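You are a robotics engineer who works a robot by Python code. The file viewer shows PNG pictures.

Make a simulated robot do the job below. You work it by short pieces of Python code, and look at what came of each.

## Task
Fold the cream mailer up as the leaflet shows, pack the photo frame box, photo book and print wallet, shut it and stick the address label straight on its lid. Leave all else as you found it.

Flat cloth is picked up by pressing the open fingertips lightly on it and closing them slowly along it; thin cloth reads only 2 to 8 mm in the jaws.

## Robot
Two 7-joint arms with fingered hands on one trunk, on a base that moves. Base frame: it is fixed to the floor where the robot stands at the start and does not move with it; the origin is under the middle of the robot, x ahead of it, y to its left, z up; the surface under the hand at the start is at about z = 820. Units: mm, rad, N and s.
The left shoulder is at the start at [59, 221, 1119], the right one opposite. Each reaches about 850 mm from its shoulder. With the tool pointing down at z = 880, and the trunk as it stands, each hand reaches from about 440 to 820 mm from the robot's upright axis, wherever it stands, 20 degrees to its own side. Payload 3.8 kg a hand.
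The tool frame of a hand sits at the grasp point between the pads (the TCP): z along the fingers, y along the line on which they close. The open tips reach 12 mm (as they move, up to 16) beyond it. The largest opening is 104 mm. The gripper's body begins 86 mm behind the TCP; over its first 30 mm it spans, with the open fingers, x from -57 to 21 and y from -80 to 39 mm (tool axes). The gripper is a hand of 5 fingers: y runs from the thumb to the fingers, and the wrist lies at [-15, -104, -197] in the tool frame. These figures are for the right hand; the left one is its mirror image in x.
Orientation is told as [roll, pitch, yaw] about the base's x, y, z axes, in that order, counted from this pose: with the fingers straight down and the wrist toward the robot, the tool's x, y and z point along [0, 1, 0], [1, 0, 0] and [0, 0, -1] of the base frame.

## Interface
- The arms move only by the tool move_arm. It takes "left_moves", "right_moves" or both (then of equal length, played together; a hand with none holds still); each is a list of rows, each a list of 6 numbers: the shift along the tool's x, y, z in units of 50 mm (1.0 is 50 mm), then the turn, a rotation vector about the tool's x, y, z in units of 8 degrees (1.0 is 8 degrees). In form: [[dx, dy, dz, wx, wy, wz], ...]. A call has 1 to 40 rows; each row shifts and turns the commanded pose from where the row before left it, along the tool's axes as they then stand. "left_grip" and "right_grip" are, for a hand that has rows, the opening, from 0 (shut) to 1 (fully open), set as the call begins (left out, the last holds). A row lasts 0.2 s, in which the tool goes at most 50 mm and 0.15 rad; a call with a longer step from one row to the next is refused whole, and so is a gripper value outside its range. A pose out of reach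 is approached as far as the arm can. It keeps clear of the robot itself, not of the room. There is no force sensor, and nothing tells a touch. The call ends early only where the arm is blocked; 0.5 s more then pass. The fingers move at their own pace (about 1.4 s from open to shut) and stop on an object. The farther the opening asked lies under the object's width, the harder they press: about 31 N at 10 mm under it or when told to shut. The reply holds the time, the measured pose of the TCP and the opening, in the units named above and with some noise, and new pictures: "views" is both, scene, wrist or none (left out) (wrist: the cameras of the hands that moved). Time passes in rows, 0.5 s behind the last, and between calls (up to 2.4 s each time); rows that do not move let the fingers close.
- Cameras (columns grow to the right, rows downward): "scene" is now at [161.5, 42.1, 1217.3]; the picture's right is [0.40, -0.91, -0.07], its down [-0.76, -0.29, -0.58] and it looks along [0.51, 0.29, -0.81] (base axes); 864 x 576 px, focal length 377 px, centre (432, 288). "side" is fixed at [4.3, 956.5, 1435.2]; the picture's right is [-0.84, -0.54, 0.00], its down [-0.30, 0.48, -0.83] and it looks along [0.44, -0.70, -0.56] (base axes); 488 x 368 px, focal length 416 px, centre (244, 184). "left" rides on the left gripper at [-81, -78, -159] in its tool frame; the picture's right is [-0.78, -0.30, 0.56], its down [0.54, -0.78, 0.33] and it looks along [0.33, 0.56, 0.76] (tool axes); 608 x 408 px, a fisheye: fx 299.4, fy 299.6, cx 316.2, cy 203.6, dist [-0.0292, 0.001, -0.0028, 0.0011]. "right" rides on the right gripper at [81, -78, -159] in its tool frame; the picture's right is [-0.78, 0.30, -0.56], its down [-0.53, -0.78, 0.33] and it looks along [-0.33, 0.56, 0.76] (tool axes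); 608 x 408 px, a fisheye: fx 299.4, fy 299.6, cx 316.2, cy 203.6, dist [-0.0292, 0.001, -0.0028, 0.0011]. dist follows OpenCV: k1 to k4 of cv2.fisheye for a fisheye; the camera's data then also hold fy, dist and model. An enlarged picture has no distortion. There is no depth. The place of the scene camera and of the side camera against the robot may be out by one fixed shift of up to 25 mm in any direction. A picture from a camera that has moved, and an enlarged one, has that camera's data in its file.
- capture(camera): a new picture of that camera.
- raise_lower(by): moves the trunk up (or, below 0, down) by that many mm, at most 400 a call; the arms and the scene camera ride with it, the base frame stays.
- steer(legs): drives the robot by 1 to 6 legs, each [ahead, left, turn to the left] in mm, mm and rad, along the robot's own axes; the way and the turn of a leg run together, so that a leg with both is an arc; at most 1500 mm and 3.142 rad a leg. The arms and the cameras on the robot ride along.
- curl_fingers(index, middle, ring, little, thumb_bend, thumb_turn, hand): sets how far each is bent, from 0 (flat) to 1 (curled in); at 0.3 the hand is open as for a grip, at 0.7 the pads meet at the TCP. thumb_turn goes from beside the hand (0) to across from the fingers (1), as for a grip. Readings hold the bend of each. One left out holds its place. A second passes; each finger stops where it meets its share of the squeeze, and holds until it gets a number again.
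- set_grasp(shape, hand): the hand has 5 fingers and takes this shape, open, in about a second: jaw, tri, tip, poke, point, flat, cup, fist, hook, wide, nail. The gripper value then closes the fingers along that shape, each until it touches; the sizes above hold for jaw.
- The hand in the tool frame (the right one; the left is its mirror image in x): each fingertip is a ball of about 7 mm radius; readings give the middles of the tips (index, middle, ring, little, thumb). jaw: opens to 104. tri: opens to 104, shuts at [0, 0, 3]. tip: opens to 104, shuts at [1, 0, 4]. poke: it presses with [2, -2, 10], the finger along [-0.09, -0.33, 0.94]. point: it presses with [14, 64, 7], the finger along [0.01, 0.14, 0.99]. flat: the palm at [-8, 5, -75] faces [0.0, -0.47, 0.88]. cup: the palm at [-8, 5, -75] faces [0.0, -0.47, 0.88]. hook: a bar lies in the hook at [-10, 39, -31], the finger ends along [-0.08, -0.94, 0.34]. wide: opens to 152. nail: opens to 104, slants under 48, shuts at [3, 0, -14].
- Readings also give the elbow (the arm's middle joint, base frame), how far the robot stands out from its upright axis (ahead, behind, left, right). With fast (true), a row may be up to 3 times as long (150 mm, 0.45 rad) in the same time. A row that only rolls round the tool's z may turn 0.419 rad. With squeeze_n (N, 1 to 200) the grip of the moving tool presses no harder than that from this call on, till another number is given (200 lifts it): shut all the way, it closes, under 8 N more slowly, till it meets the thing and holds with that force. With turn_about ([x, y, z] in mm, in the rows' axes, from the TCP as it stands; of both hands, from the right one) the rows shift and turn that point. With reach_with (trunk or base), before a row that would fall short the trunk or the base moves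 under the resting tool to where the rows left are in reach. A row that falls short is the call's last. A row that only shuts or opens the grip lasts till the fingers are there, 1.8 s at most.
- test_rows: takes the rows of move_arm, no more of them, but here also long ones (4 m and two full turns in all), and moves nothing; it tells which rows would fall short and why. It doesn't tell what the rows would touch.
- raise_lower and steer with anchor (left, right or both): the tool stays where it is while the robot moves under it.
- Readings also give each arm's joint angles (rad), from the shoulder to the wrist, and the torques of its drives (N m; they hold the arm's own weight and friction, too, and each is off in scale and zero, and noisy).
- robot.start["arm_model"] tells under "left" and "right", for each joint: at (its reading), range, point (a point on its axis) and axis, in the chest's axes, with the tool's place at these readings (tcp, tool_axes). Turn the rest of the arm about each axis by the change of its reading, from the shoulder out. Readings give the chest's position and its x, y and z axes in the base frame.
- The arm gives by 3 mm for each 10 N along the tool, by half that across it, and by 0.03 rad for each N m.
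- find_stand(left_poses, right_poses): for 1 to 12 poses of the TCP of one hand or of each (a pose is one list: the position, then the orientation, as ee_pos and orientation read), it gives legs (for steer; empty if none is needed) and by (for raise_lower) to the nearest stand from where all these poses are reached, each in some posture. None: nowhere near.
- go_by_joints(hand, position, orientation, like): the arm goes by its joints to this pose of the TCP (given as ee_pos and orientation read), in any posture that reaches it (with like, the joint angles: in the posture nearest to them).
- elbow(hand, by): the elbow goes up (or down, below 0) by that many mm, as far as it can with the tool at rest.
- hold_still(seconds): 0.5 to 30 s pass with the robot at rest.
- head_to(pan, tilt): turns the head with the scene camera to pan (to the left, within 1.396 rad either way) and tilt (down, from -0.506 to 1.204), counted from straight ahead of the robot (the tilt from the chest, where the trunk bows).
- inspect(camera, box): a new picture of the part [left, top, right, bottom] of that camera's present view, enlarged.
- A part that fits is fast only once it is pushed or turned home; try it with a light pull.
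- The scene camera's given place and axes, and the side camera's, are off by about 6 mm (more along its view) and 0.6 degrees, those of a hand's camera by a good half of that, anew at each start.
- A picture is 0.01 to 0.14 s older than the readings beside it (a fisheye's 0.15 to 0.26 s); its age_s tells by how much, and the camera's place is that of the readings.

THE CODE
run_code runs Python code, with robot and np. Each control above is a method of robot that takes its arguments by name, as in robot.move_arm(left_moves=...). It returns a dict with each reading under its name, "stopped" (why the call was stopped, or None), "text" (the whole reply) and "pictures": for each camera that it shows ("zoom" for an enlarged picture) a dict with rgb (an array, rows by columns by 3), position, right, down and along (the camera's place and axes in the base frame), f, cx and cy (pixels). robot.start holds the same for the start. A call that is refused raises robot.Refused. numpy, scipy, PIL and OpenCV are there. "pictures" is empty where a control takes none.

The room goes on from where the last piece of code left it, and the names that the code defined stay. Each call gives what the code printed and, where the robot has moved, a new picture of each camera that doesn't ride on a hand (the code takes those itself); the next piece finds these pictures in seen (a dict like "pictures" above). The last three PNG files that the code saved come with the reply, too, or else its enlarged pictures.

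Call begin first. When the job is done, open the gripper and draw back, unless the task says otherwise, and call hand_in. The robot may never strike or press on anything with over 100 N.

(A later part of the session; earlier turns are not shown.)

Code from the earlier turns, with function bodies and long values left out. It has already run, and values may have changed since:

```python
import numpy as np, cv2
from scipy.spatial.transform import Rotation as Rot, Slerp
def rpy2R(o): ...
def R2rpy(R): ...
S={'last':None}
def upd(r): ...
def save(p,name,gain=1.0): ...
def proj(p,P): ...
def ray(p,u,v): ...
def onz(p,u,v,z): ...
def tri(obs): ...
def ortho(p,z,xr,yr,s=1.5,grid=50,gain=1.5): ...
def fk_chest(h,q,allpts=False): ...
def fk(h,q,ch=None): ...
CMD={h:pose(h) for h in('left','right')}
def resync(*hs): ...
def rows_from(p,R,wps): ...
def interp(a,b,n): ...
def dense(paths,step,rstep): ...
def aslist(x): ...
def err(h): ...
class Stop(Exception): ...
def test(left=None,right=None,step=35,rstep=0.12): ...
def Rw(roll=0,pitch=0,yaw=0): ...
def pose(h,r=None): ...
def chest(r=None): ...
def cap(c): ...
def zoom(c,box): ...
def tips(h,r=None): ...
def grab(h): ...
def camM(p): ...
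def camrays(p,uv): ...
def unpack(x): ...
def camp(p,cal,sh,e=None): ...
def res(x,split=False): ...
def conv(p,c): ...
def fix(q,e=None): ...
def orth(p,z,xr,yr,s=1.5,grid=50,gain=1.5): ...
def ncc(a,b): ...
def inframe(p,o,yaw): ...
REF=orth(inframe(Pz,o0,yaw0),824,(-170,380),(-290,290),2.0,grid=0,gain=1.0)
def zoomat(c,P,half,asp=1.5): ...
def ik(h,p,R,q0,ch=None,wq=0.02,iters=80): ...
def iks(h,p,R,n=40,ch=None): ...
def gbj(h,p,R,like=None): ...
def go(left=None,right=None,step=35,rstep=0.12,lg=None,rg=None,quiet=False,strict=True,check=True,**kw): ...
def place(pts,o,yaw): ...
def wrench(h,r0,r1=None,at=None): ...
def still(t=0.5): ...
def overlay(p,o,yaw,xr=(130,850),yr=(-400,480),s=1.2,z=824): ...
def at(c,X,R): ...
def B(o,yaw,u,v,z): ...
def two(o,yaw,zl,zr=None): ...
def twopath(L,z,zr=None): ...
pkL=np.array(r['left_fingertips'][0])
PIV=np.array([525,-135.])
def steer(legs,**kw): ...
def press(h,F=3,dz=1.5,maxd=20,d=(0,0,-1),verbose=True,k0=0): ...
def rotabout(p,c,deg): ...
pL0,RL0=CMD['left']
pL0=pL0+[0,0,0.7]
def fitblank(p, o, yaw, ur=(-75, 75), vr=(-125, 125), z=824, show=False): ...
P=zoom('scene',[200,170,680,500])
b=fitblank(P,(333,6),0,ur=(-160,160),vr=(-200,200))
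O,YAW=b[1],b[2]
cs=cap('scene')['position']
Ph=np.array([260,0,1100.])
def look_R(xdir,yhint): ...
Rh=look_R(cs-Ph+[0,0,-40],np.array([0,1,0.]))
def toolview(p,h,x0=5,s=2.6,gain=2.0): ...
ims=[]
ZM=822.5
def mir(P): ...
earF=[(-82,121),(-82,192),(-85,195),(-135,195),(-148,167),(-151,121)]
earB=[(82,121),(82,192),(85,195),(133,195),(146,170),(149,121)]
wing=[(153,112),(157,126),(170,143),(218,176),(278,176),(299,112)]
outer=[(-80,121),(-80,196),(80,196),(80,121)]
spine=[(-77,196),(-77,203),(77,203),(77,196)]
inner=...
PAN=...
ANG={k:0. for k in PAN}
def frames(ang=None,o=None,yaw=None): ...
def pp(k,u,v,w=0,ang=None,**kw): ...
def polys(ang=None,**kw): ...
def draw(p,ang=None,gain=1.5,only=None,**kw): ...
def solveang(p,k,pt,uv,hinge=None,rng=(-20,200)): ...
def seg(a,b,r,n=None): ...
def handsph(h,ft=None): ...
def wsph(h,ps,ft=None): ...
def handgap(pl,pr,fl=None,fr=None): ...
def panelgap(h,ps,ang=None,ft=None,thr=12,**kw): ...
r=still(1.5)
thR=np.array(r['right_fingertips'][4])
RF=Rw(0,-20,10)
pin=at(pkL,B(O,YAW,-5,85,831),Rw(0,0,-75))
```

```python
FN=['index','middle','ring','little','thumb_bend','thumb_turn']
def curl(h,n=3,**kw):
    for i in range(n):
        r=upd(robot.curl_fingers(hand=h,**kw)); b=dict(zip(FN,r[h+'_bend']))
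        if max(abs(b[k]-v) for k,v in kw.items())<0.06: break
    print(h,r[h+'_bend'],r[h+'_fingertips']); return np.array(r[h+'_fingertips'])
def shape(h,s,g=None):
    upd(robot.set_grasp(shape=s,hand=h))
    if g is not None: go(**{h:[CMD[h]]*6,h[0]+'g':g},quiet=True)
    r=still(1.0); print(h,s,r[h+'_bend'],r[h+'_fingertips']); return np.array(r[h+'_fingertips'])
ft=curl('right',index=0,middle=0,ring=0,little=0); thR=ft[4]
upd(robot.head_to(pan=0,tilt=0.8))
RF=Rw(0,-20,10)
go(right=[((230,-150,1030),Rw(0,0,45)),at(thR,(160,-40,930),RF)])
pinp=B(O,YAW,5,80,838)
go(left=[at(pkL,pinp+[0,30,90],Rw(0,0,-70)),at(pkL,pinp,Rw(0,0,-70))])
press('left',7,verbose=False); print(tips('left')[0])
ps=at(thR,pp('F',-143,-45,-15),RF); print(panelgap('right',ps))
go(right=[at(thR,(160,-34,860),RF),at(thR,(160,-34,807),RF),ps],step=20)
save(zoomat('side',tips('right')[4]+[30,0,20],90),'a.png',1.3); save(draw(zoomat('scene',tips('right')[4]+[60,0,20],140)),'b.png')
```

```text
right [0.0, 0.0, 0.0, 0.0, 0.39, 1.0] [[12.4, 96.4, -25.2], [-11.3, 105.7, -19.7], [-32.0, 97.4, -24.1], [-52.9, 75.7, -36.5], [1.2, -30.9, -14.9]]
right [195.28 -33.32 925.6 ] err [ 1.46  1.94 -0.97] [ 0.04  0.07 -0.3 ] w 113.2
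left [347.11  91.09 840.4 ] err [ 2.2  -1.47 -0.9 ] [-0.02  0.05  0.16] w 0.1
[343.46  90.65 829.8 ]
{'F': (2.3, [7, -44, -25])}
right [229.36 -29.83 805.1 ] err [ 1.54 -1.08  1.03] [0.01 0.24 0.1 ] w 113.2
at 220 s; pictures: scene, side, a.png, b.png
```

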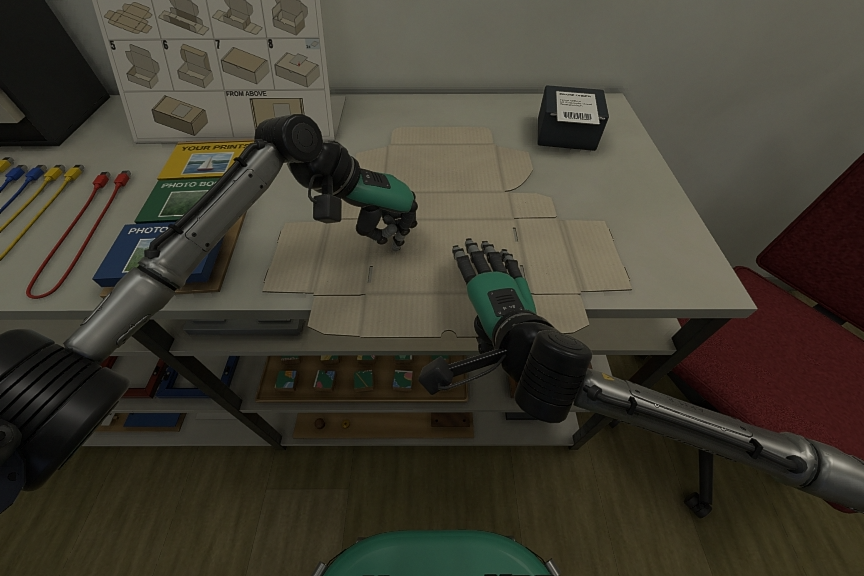

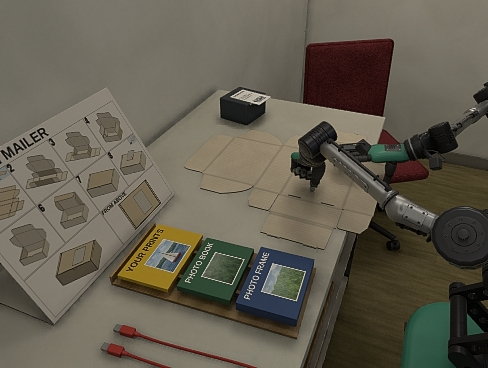

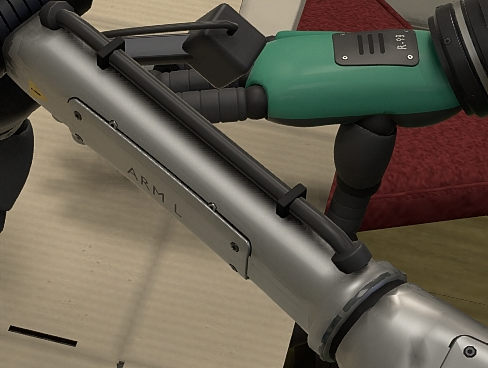

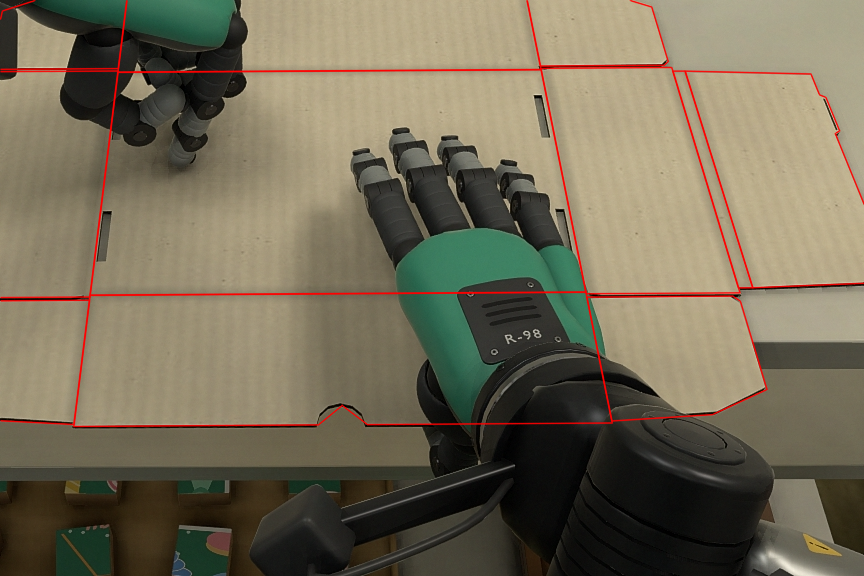

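```python
def fr(a,rad=-143,w=-9.5): return at(thR,pp('F',rad,-45,w,{'F':a}),RF)
r0=still()
go(right=[fr(a) for a in range(0,51,5)],step=10); print(wrench('right',r0),wrench('left',r0))
save(draw(zoomat('scene',B(O,YAW,-60,0,840),170),{'F':50}),'b.png'); save(draw(cap('right'),{'F':50},1.2),'a.png')
```

```text
right [243.12 -30.06 861.2 ] err [-0.29 -1.31 -0.79] [-0.17 -0.26  0.12] w 114.7
[-4.6  -2.84 -3.72] [-0.87  0.02  4.74]
at 224 s; pictures: scene, side, b.png, a.png
```

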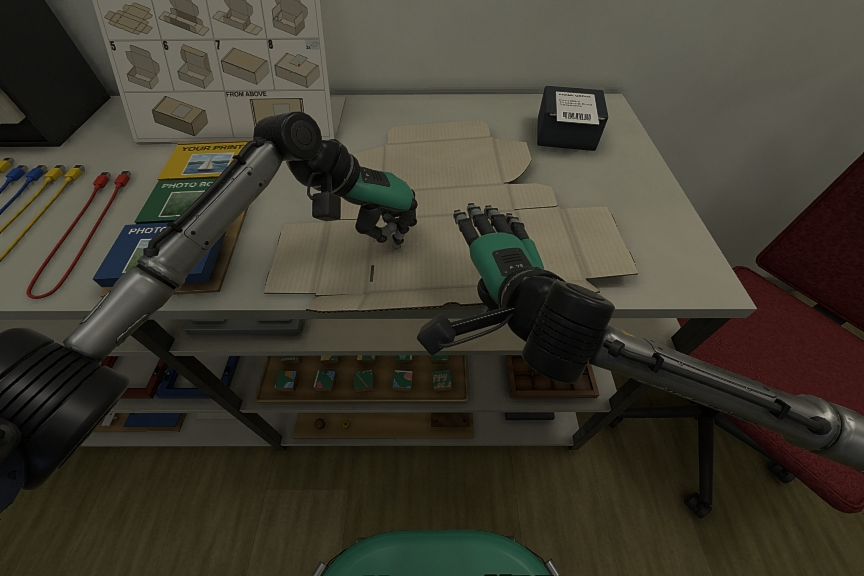

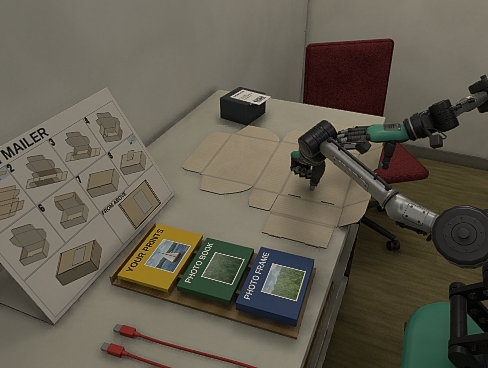

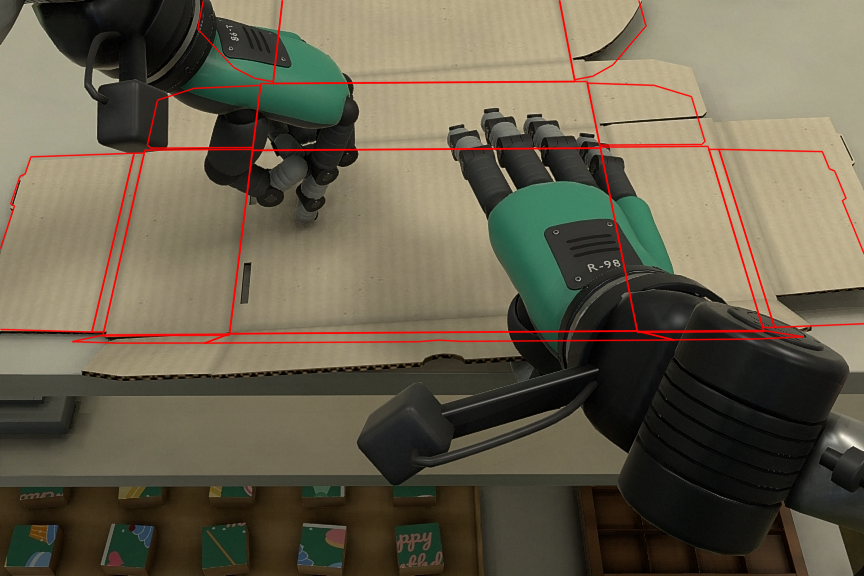

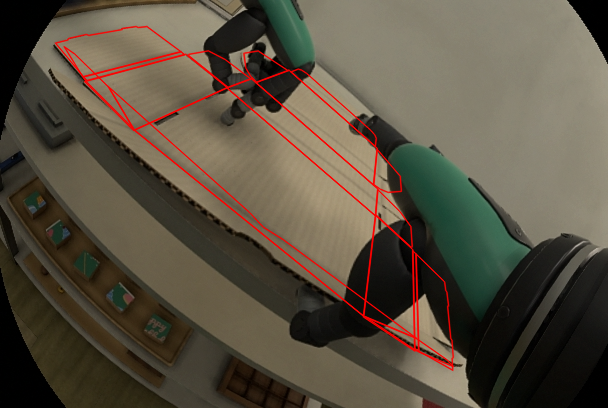

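```python
go(right=[fr(a) for a in range(45,-1,-5)]+[fr(0,w=-15),at(thR,(160,-34,807),RF),at(thR,(150,-100,900),RF)],step=15)
go(left=(CMD['left'][0]+[0,60,110],None))
P=zoomat('scene',B(O,YAW,0,0,824),190); b=fitblank(P,O,YAW); print(b); O,YAW=b[1],b[2]
save(draw(P),'a.png'); save(draw(zoomat('side',B(O,YAW,-100,100,824),110),gain=1.2),'b.png')
```

```text
right hand would fall short: row 22 (row 22: joint 4 at its end (1 is at the shoulder); short by 16.0 mm and 0.0 rad; the last pose is in reach with the trunk moved by 50.0 mm; with reach_with the robot looks for a place from which the rows are in reach)
right 
Traceback (most recent call last):
  File "code34", line 2, in <module>
    go(right=[fr(a) for a in range(45,-1,-5)]+[fr(0,w=-15),at(thR,(160,-34,807),RF),at(thR,(150,-100,900),RF)],step=15)
    ~~^^^^^^^^^^^^^^^^^^^^^^^^^^^^^^^^^^^^^^^^^^^^^^^^^^^^^^^^^^^^^^^^^^^^^^^^^^^^^^^^^^^^^^^^^^^^^^^^^^^^^^^^^^^^^^^^^
  File "code18", line 10, in go
    if 'every row is in reach' not in t: print(t.split('fingertips')[0][:600]); raise Stop('not in reach (nothing moved in this chunk)')
                                                                                ^^^^^^^^^^^^^^^^^^^^^^^^^^^^^^^^^^^^^^^^^^^^^^^^^^^^^^^^
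Stop: not in reach (nothing moved in this chunk)
at 224 s; pictures: scene, side
```

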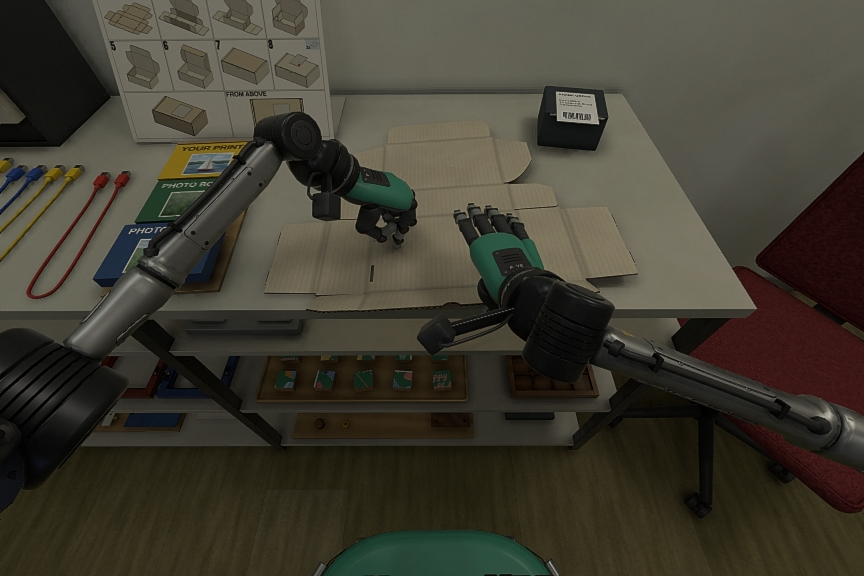

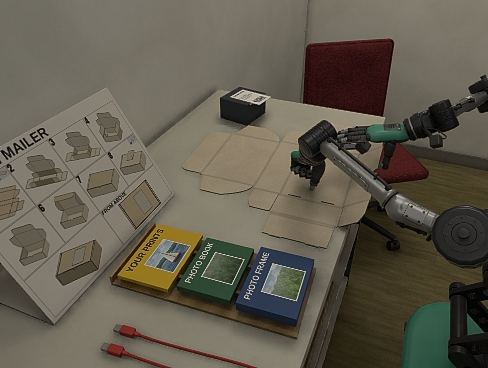

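```python
go(right=[fr(a) for a in range(45,-1,-5)]+[fr(0,w=-15),at(thR,(160,-34,807),RF),at(thR,(165,-60,850),RF)],step=15)
go(right=at(thR,(200,-220,930),Rw(0,-10,10)))
go(left=[(CMD['left'][0]+[0,0,50],None),(CMD['left'][0]+[0,150,150],None)])
P=zoomat('scene',B(O,YAW,0,0,824),190); b=fitblank(P,O,YAW); print(b); O,YAW=b[1],b[2]
save(draw(P),'a.png'); save(draw(zoomat('side',B(O,YAW,-100,100,824),110),gain=1.2),'b.png')
```

```text
right [200.05 -55.75 844.7 ] err [ 1.23 -0.49 -1.87] [-0.05 -0.01  0.06] w 113.2
right [ 233.83 -212.42  920.8 ] err [1.11 3.03 0.11] [-0.05 -0.04  0.36] w 113.2
left [349.82 242.21 977.8 ] err [ 4.91 -0.35 -3.  ] [-0.11 -0.04  0.1 ] w 0.1
(0.8880040645599365, array([339.02,  10.54]), np.float64(1.2))
at 232 s; pictures: scene, side, a.png, b.png
```

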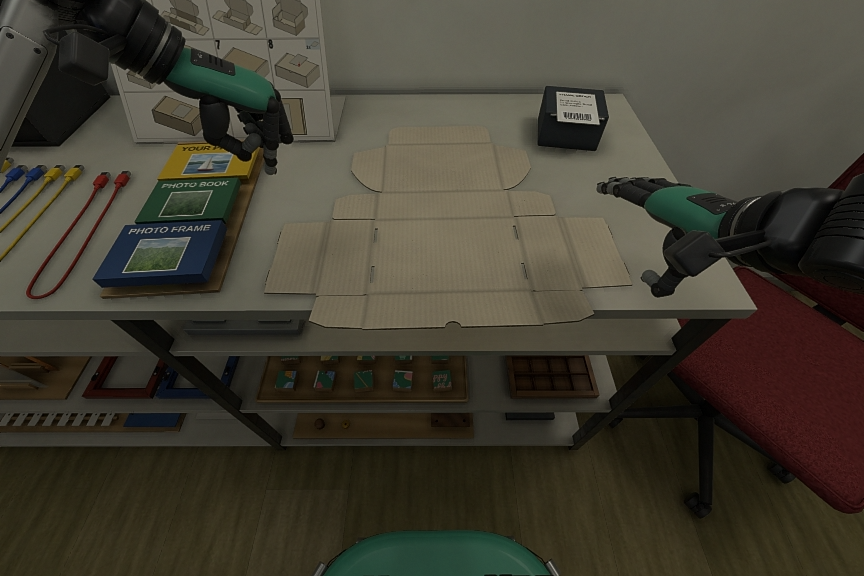

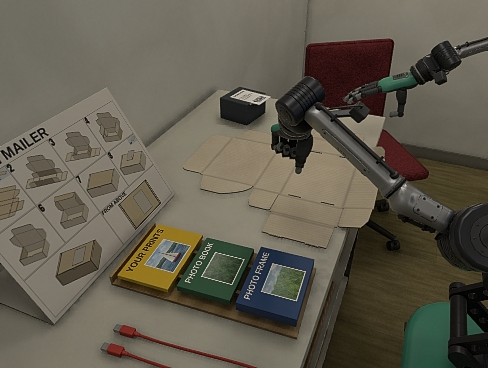

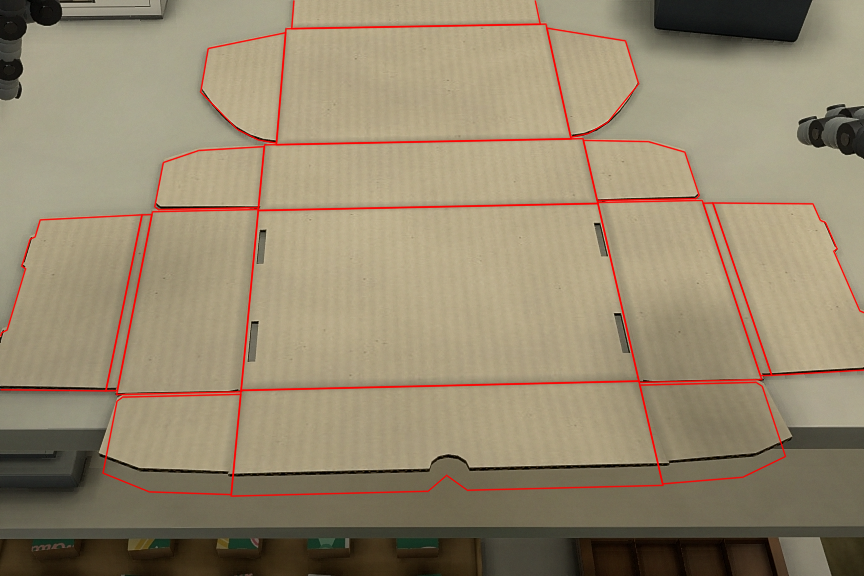

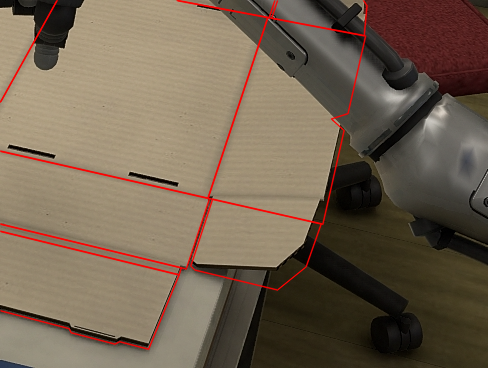

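```python
print(solveang(P,'F',(-152,121),(232,472)),solveang(P,'F',(-152,-121),(668,461))); ANG['F']=solveang(P,'F',(-152,121),(232,472))[0]
ftL=shape('left','jaw',1.0)
ftRc=np.array([[8,-3,-50],[-9.2,-4.5,-47.9],[-25.2,-7.3,-54.8],[-36.2,-8.5,-61.5],thR])
hold=(B(O,YAW,-15,15,833.5),Rw(0,0,-90+YAW))
for RFy,ftx in[(-20,None),(-10,ftRc)]:
  RF=Rw(0,-20,RFy); print(RFy)
  for a in(10,30,60,90,110,120):
    ps=at(thR,pp('F',-143,-100,-10,{'F':a}),RF); print(a,ps[0],round(handgap(hold,ps,fr=ftx)),panelgap('right',ps,{'F':a},ft=ftx),panelgap('left',hold,{'F':a}))
RF=Rw(0,-20,-20)
print(test(right=[at(thR,pp('F',-143,-100,-10,{'F':a}),RF) for a in(10,60,120)]))
```

```text
(np.float64(16.0), np.float64(6.1)) (np.float64(16.5), np.float64(2.7))
left jaw [0.31, 0.3, 0.3, 0.32, 0.34, 0.97] [[-6.2, 57.4, 3.2], [11.7, 58.9, 4.3], [26.3, 59.3, 0.9], [42.2, 56.5, -18.2], [-0.1, -59.2, 2.8]]
-20
10 [ 229.05 -105.25  820.33] 72 {'F': (-1.8, [4, -38, -20])} {'base': (-2.3, [12, 59, 4]), 'table': 1.0}
30 [ 233.38 -105.16  842.41] 74 {'F': (-0.3, [2, -31, -15])} {'base': (-2.3, [12, 59, 4]), 'table': 1.0}
60 [ 253.14 -104.74  869.49] 68 {'F': (-0.2, [2, -31, -15])} {'base': (-2.3, [12, 59, 4]), 'table': 1.0}
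90 [ 283.8  -104.1   883.07] 49 {'F': (-0.0, [2, -31, -15])} {'base': (-2.3, [12, 59, 4]), 'table': 1.0}
110 [ 306.29 -103.63  882.63] 38 {'F': (0.1, [2, -31, -15])} {'base': (-2.3, [12, 59, 4]), 'table': 1.0}
120 [ 317.13 -103.4   879.49] 33 {'F': (0.2, [2, -31, -15])} {'base': (-2.3, [12, 59, 4]), 'F': (7.7, [-4, -42, -49]), 'table': 1.0}
-10
10 [230.79 -99.56 820.33] 77 {'F': (-1.4, [4, -37, -20]), 'eFR': (11.4, [-10, 1, -32])} {'base': (-2.3, [12, 59, 4]), 'table': 1.0}
30 [235.13 -99.46 842.41] 75 {'F': (0.0, [1, -31, -15])} {'base': (-2.3, [12, 59, 4]), 'table': 1.0}
60 [254.89 -99.05 869.49] 70 {'F': (-0.0, [1, -31, -15]), 'eFR': (11.4, [-26, -5, -39])} {'base': (-2.3, [12, 59, 4]), 'table': 1.0}
90 [285.54 -98.41 883.07] 64 {'F': (-0.0, [1, -31, -15])} {'base': (-2.3, [12, 59, 4]), 'table': 1.0}
110 [308.03 -97.94 882.63] 57 {'F': (0.0, [1, -31, -15])} {'base': (-2.3, [12, 59, 4]), 'table': 1.0}
120 [318.87 -97.71 879.49] 52 {'F': (-0.0, [1, -31, -15])} {'base': (-2.3, [12, 59, 4]), 'F': (7.7, [-4, -42, -49]), 'table': 1.0}
every row is in reach
right fingertips at the last pose, as now bent (base frame): [[414.0, -50.0, 936.0], [421.0, -75.0, 934.0], [407.0, -94.0, 935.0], [380.0, -110.0, 940.0], [298.0, -41.0, 883.0]]
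at 237 s; pictures: scene, side
```

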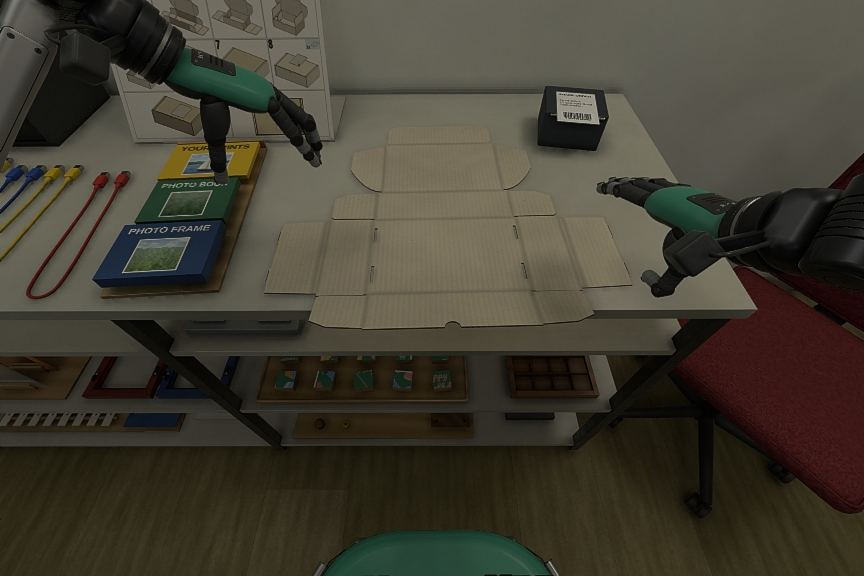

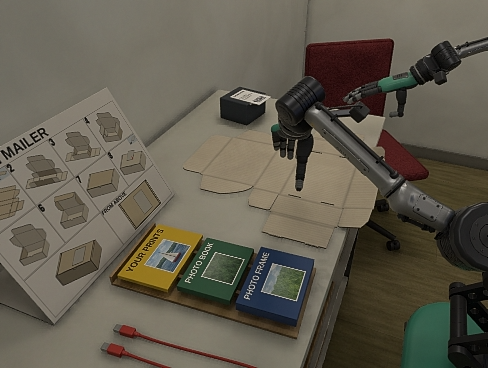

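```python
RF=Rw(0,-20,-18)
def fr(a,rad=-143,w=-9.5,v=-95): return at(thR,pp('F',rad,v,w,{'F':a}),RF)
go(left=[(B(O,YAW,-15,30,930),Rw(0,0,-90+YAW)),(B(O,YAW,-15,5,842),Rw(0,0,-90+YAW))])
press('left',12,verbose=False,dz=2); print(tips('left')[:,2])
go(right=[at(thR,(170,-110,880),RF),at(thR,(168,-88,825),RF),fr(16,w=-16)],step=20)
r0=still()
for aa in([20,25,30,35,40,45,50],[55,60,65,70,75,80],[85,90,95,100,105]):
    go(right=[fr(a) for a in aa],step=10); print(aa[-1],wrench('right',r0),wrench('left',r0))
save(draw(zoomat('scene',B(O,YAW,-30,0,840),170),{'F':105}),'a.png')
go(right=[fr(a) for a in range(100,59,-10)],step=15)
save(draw(zoomat('scene',B(O,YAW,-30,0,840),170),{'F':85}),'b.png'); save(draw(zoomat('side',B(O,YAW,-70,100,850),110),{'F':85},gain=1.2),'c.png')
```

```text
left [325.97  15.78 840.2 ] err [ 2.05  0.55 -1.8 ] [0.17 0.06 0.34] w 97.8
[830.6  829.68 833.21 852.36 829.57]
right [229.11 -98.08 821.2 ] err [ 0.91  1.09 -0.13] [-0.1   0.22  0.12] w 113.2
right [244.99 -98.37 859.3 ] err [-0.72  0.43 -2.69] [-0.22 -0.16  0.12] w 114.8
50 [-2.44 -1.23 -4.66] [ 0.95 -3.98 -1.18]
right [274.96 -98.74 879.5 ] err [ 1.3  -0.53 -0.95] [-0.09 -0.09  0.28] w 114.5
80 [-5.81 -0.5  -2.85] [ 2.4  -5.95 -1.66]
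right [301.78 -97.36 883.7 ] err [0.27 0.27 0.35] [ 0.05 -0.01  0.32] w 114.5
105 [-7.54 -0.71 -0.02] [ 3.31 -7.53 -2.36]
right [255.49 -98.65 869.5 ] err [ 1.59 -0.02 -0.24] [ 0.05 -0.01  0.2 ] w 112.9
at 259 s; pictures: scene, side, a.png, b.png, c.png
```

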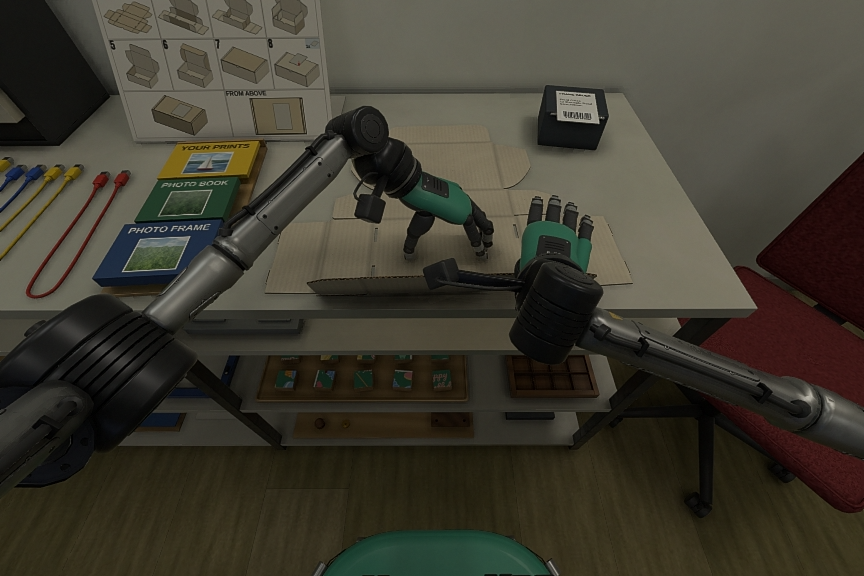

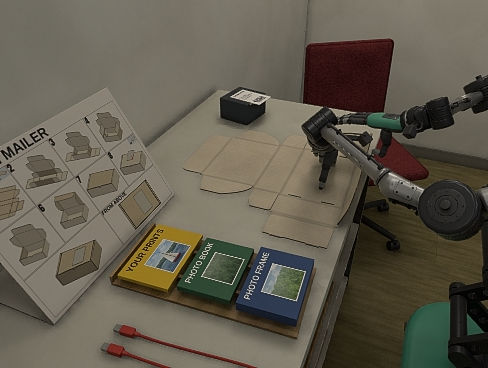

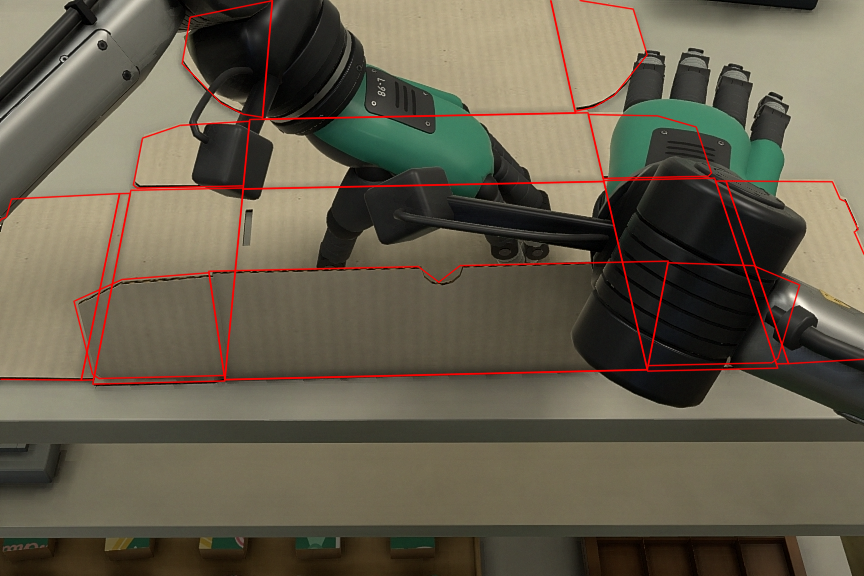

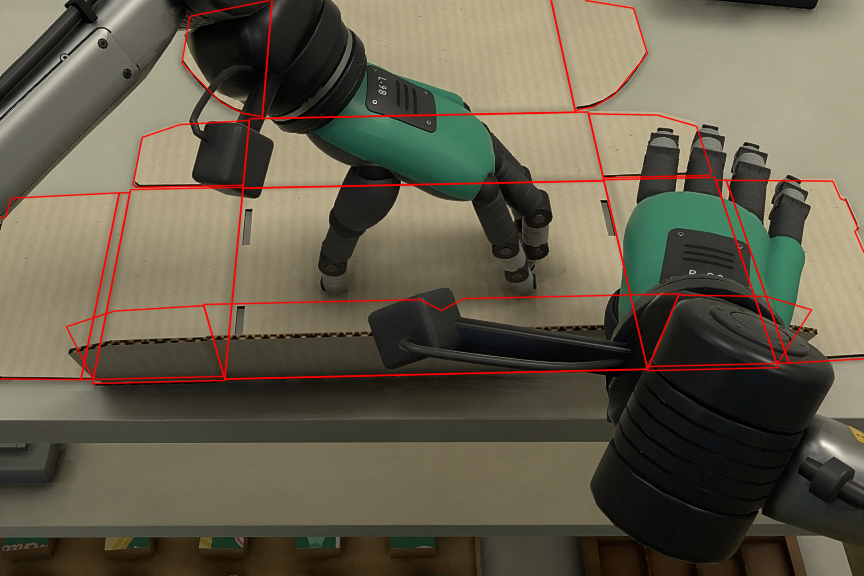

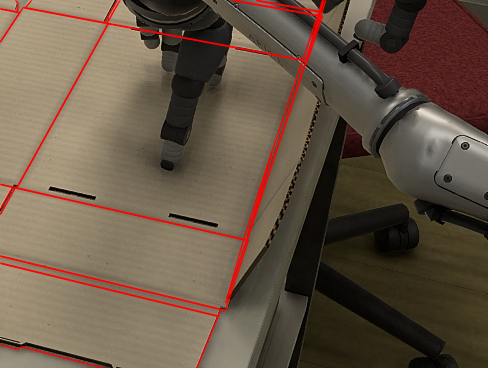

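```python
go(right=[fr(45),fr(35)],step=15)
def edgefit(p,k,hinge=None,rng=None,segs=None,ang=None,dark=True):
    # angle at which the panel's free edge lies on the darkest line
    hinge=hinge or k; g=cv2.GaussianBlur(cv2.cvtColor(p['rgb'],cv2.COLOR_RGB2GRAY).astype(np.float32),(0,0),1.2)
    g=g-cv2.GaussianBlur(g,(0,0),5); As=np.arange(rng[0],rng[1],0.25); sc=[]
    for a in As:
        an=dict(ang or {}); an[hinge]=a; R,t=frames(an)[k]
        X=np.vstack([np.linspace([*s[0],0],[*s[1],0],40) for s in segs])@R.T+t; uv=(proj(p,X)-0.5).astype(np.float32)
        sc.append(cv2.remap(g,uv[None,:,0],uv[None,:,1],cv2.INTER_LINEAR).mean())
    i=int(np.argmin(sc)); return float(As[i]),round(float(sc[i]),1)
for t in(0.5,5,10):
    still(t); P=zoomat('scene',B(O,YAW,-60,40,840),130); print(t,edgefit(P,'F',rng=(40,100),segs=[((-152,20),(-152,120))]))
ANG['F']=edgefit(P,'F',rng=(40,100),segs=[((-152,20),(-152,120))])[0]
save(draw(P),'a.png'); save(draw(zoomat('side',B(O,YAW,-70,100,850),110),gain=1.2),'c.png')
```

```text
right [236.37 -98.92 846.9 ] err [ 0.12  0.08 -1.09] [ 0.05 -0.01  0.2 ] w 112.9
0.5 (70.25, -19.3)
5 (70.25, -19.2)
10 (70.25, -19.3)
at 281 s; pictures: scene, side, a.png, c.png
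```

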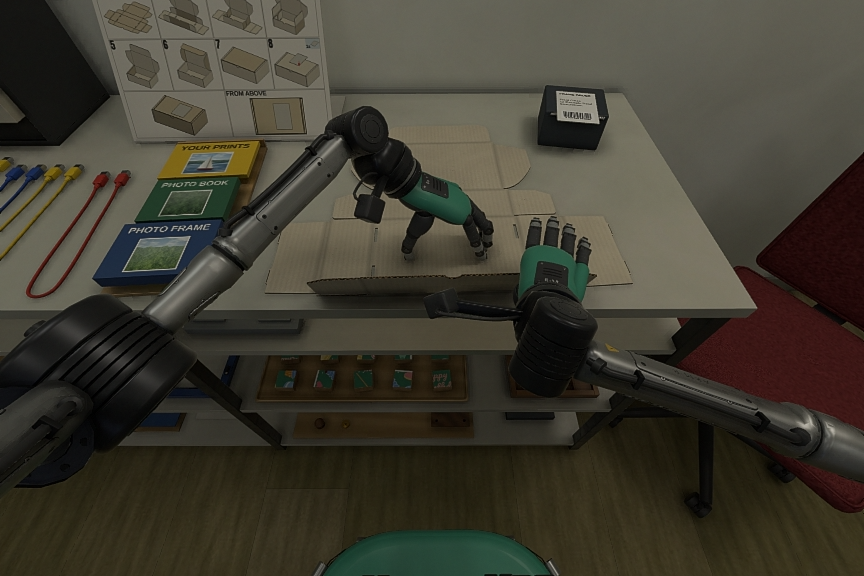

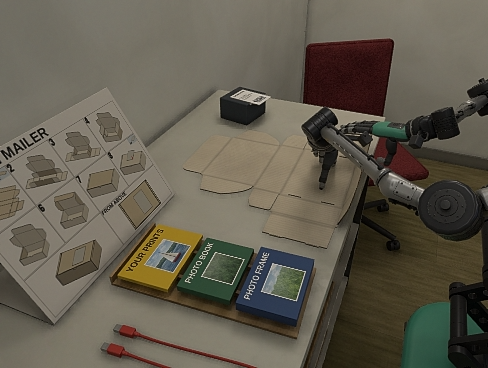

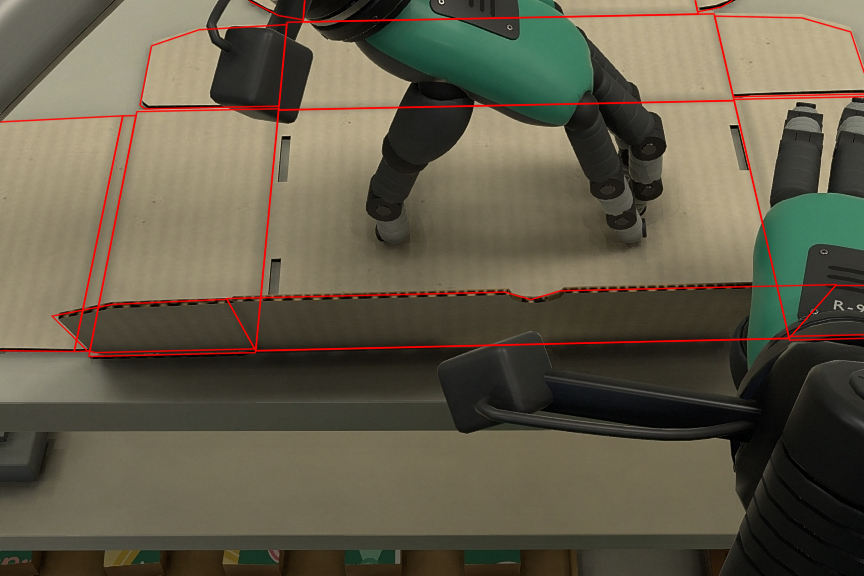

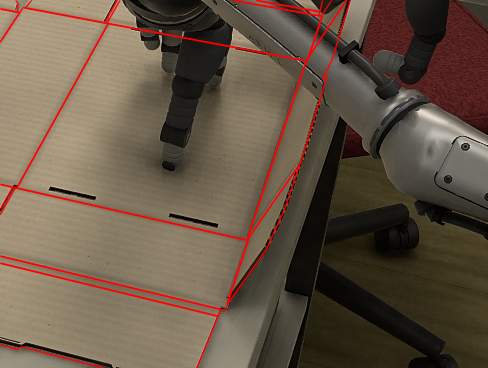

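```python
go(left=[(CMD['left'][0]+[0,0,25],None),(B(O,YAW,10,12,850),None),(B(O,YAW,10,12,839),None)]); press('left',12,verbose=False,dz=2)
def bendF(amax):
    go(right=[fr(a,-139) for a in list(range(60,int(amax),6))+[amax]],step=10)
    P=zoomat('scene',B(O,YAW,-60,40,840),130); a1=edgefit(P,'F',rng=(amax-20,amax+10),segs=[((-152,20),(-152,120))]); save(draw(P,{'F':a1[0]}),'b.png')
    go(right=[fr(a,-139) for a in range(int(amax)-8,55,-10)],step=15)
    P=zoomat('scene',B(O,YAW,-60,40,840),130); a2=edgefit(P,'F',rng=(70,110),segs=[((-152,20),(-152,120))]); ANG['F']=a2[0]; save(draw(P),'a.png'); print(a1,a2)
bendF(125)
```

```text
left [349.71  20.53 839.  ] err [ 0.95 -2.22 -0.  ] [ 0.06  0.06 -0.18] w 103.0
right [321.71 -95.91 874.1 ] err [0.97 1.31 0.43] [0.05 0.17 0.24] w 114.2
right [254.49 -97.97 863.9 ] err [ 1.01  0.66 -0.31] [-0.05  0.02  0.16] w 112.7
(125.25, -7.4) (85.25, -15.7)
at 294 s; pictures: scene, side, b.png, a.png
```

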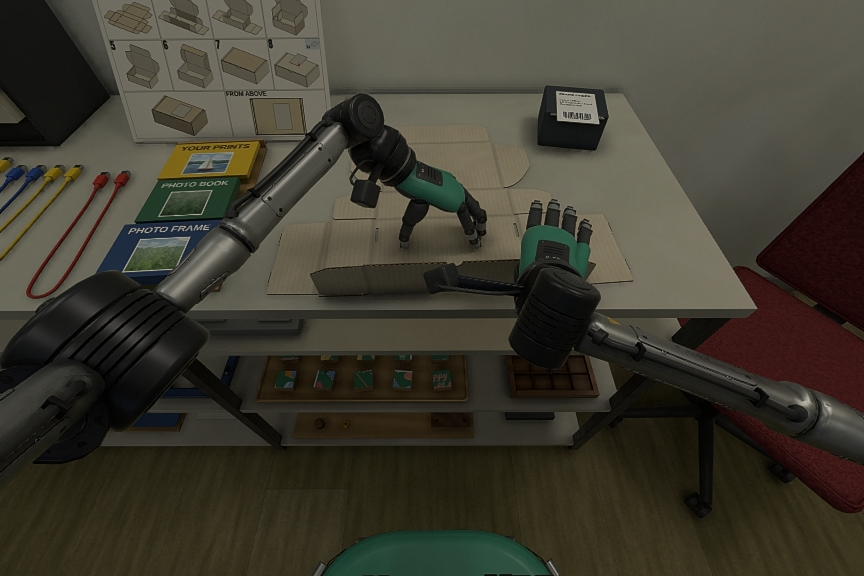

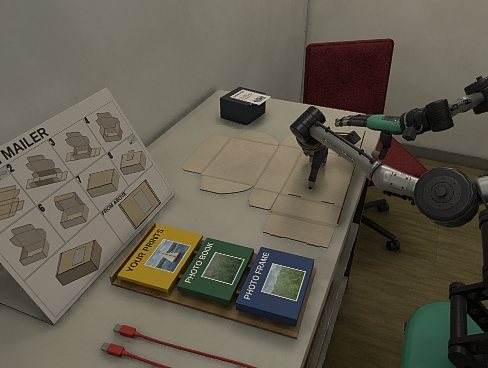

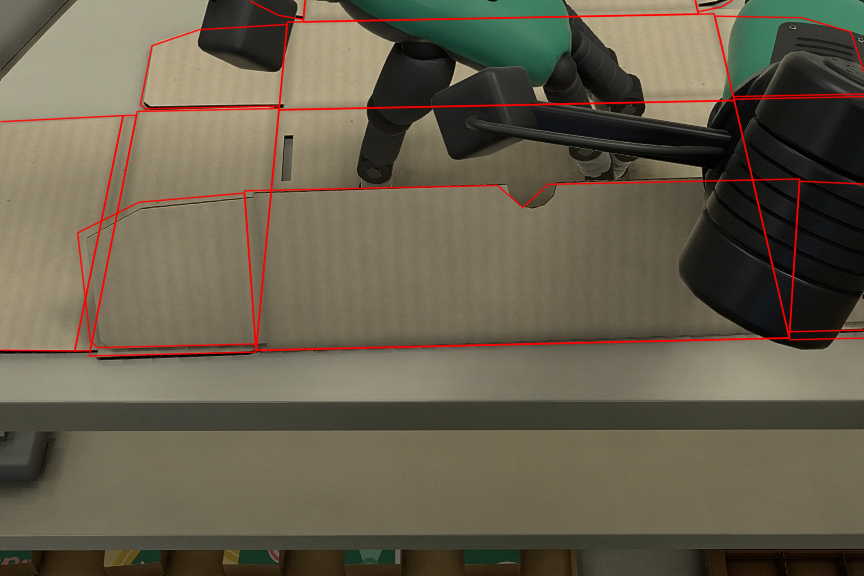

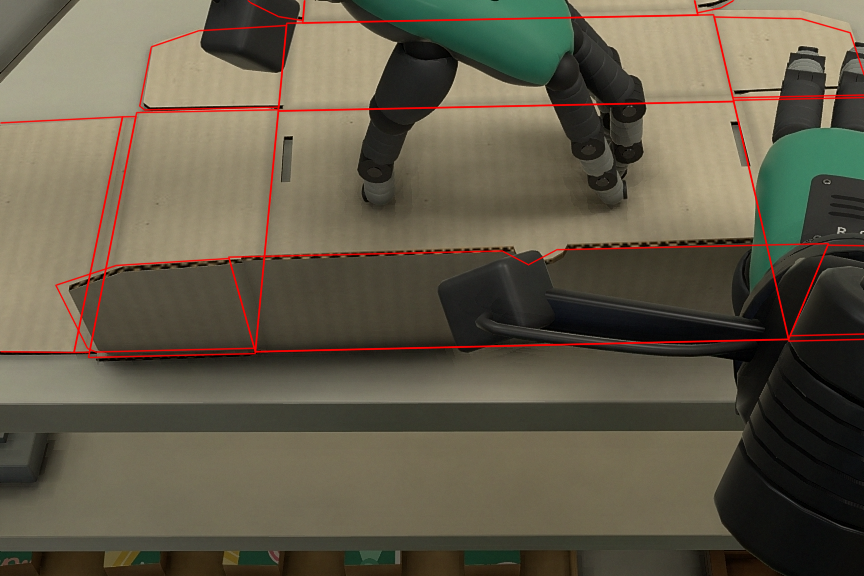

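```python
P=zoomat('scene',B(O,YAW,60,0,824),220); b=fitblank(P,O,YAW,ur=(100,300),vr=(-180,20)); print(b)
b=fitblank(P,O,YAW,ur=(-20,75),vr=(100,280)); print(b)
O,YAW=b[1],b[2]
go(left=(CMD['left'][0]+[0,0,-2],None),quiet=True)
bendF(131)
go(right=at(thR,(220,-260,960),Rw(0,-10,10)))
go(left=[(CMD['left'][0]+[0,0,100],None),(CMD['left'][0]+[-30,260,170],Rw(0,0,-60))])
P=zoomat('scene',B(O,YAW,60,0,824),220); b=fitblank(P,O,YAW,ur=(0,300),vr=(-280,280)); print(b); O,YAW=b[1],b[2]
ANG['F']=edgefit(P,'F',rng=(70,110),segs=[((-152,20),(-152,120)),((-152,-20),(-152,-120))])[0]; print(ANG['F']); save(draw(P),'a.png')
```

```text
(0.5222876667976379, array([341.59,   8.63]), np.float64(2.0))
(0.86957848072052, array([341.63,   7.64]), np.float64(2.2))
right [331.05 -98.83 871.7 ] err [0.45 1.94 1.12] [-0.02  0.13  0.33] w 113.6
right [ 262.47 -103.5   868.9 ] err [-0.28 -0.12  0.69] [ 0.02 -0.12  0.2 ] w 112.9
(138.75, -7.9) (93.75, -15.0)
right [ 255.46 -251.95  948.8 ] err [ 2.73  3.5  -1.89] [-0.   -0.32  0.36] w 112.9
left [320.67 281.61 993.2 ] err [ 1.9  -1.14 -1.8 ] [-0.34 -0.33 -0.16] w 97.3
(0.8163869380950928, array([341.63,   7.64]), np.float64(2.2))
93.5
at 310 s; pictures: scene, side, b.png, a.png
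```

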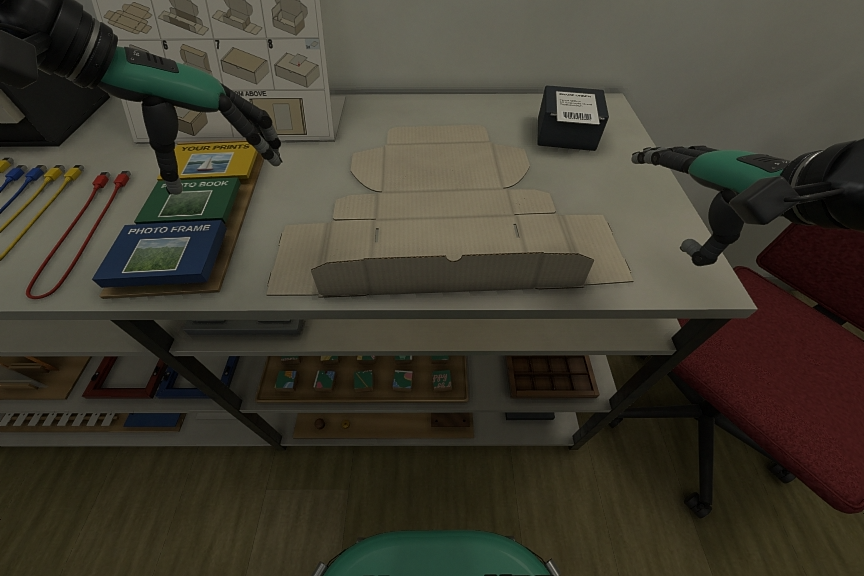

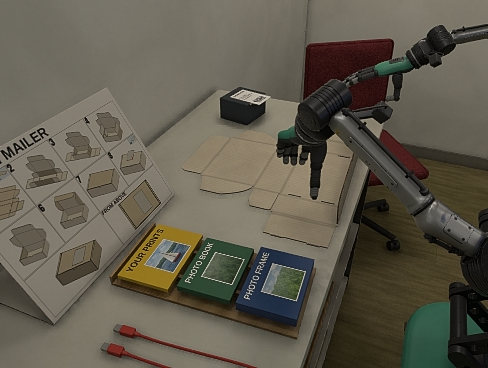

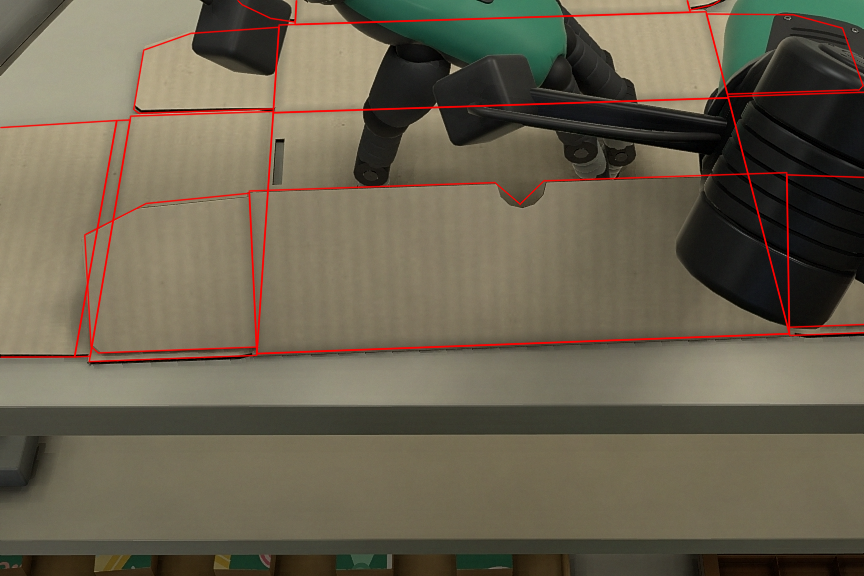

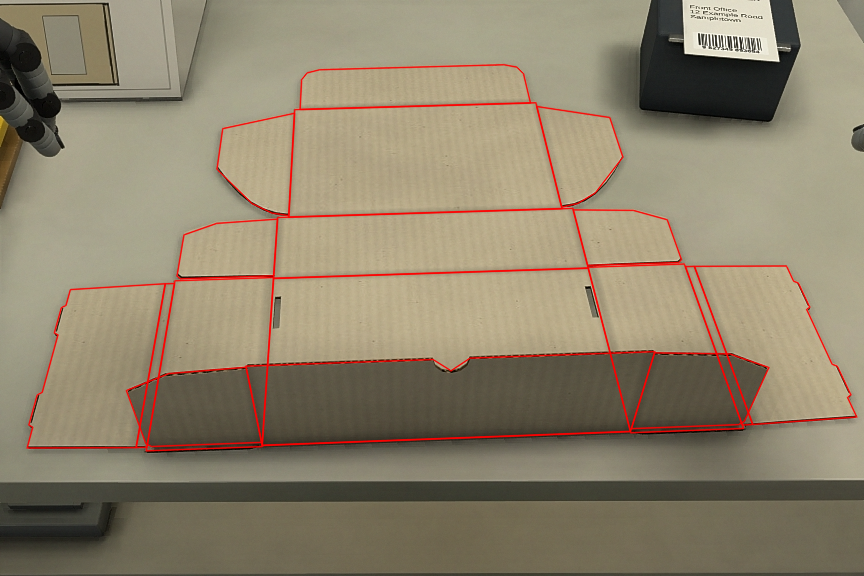

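```python
go(left=(B(O,YAW,-5,120,935),Rw(0,0,-90+YAW))); still()
P=zoomat('left',B(O,YAW,-79,60,850),90); print(inframe(P,O,YAW)['position'])
print(edgefit(P,'F',rng=(70,110),segs=[((-152,20),(-152,120))])); save(draw(P,gain=1.2),'a.png'); save(P,'b.png',1.2)
Q=zoomat('side',B(O,YAW,-79,130,850),70); save(draw(Q,gain=1.2),'c.png')
```

```text
left [333.67 128.6  931.8 ] err [ 1.64  1.24 -3.2 ] [-0.17 -0.06 -0.03] w 97.3
[ -81.67  198.64 1089.04]
(94.5, -20.4)
at 316 s; pictures: scene, side, a.png, b.png, c.png
```

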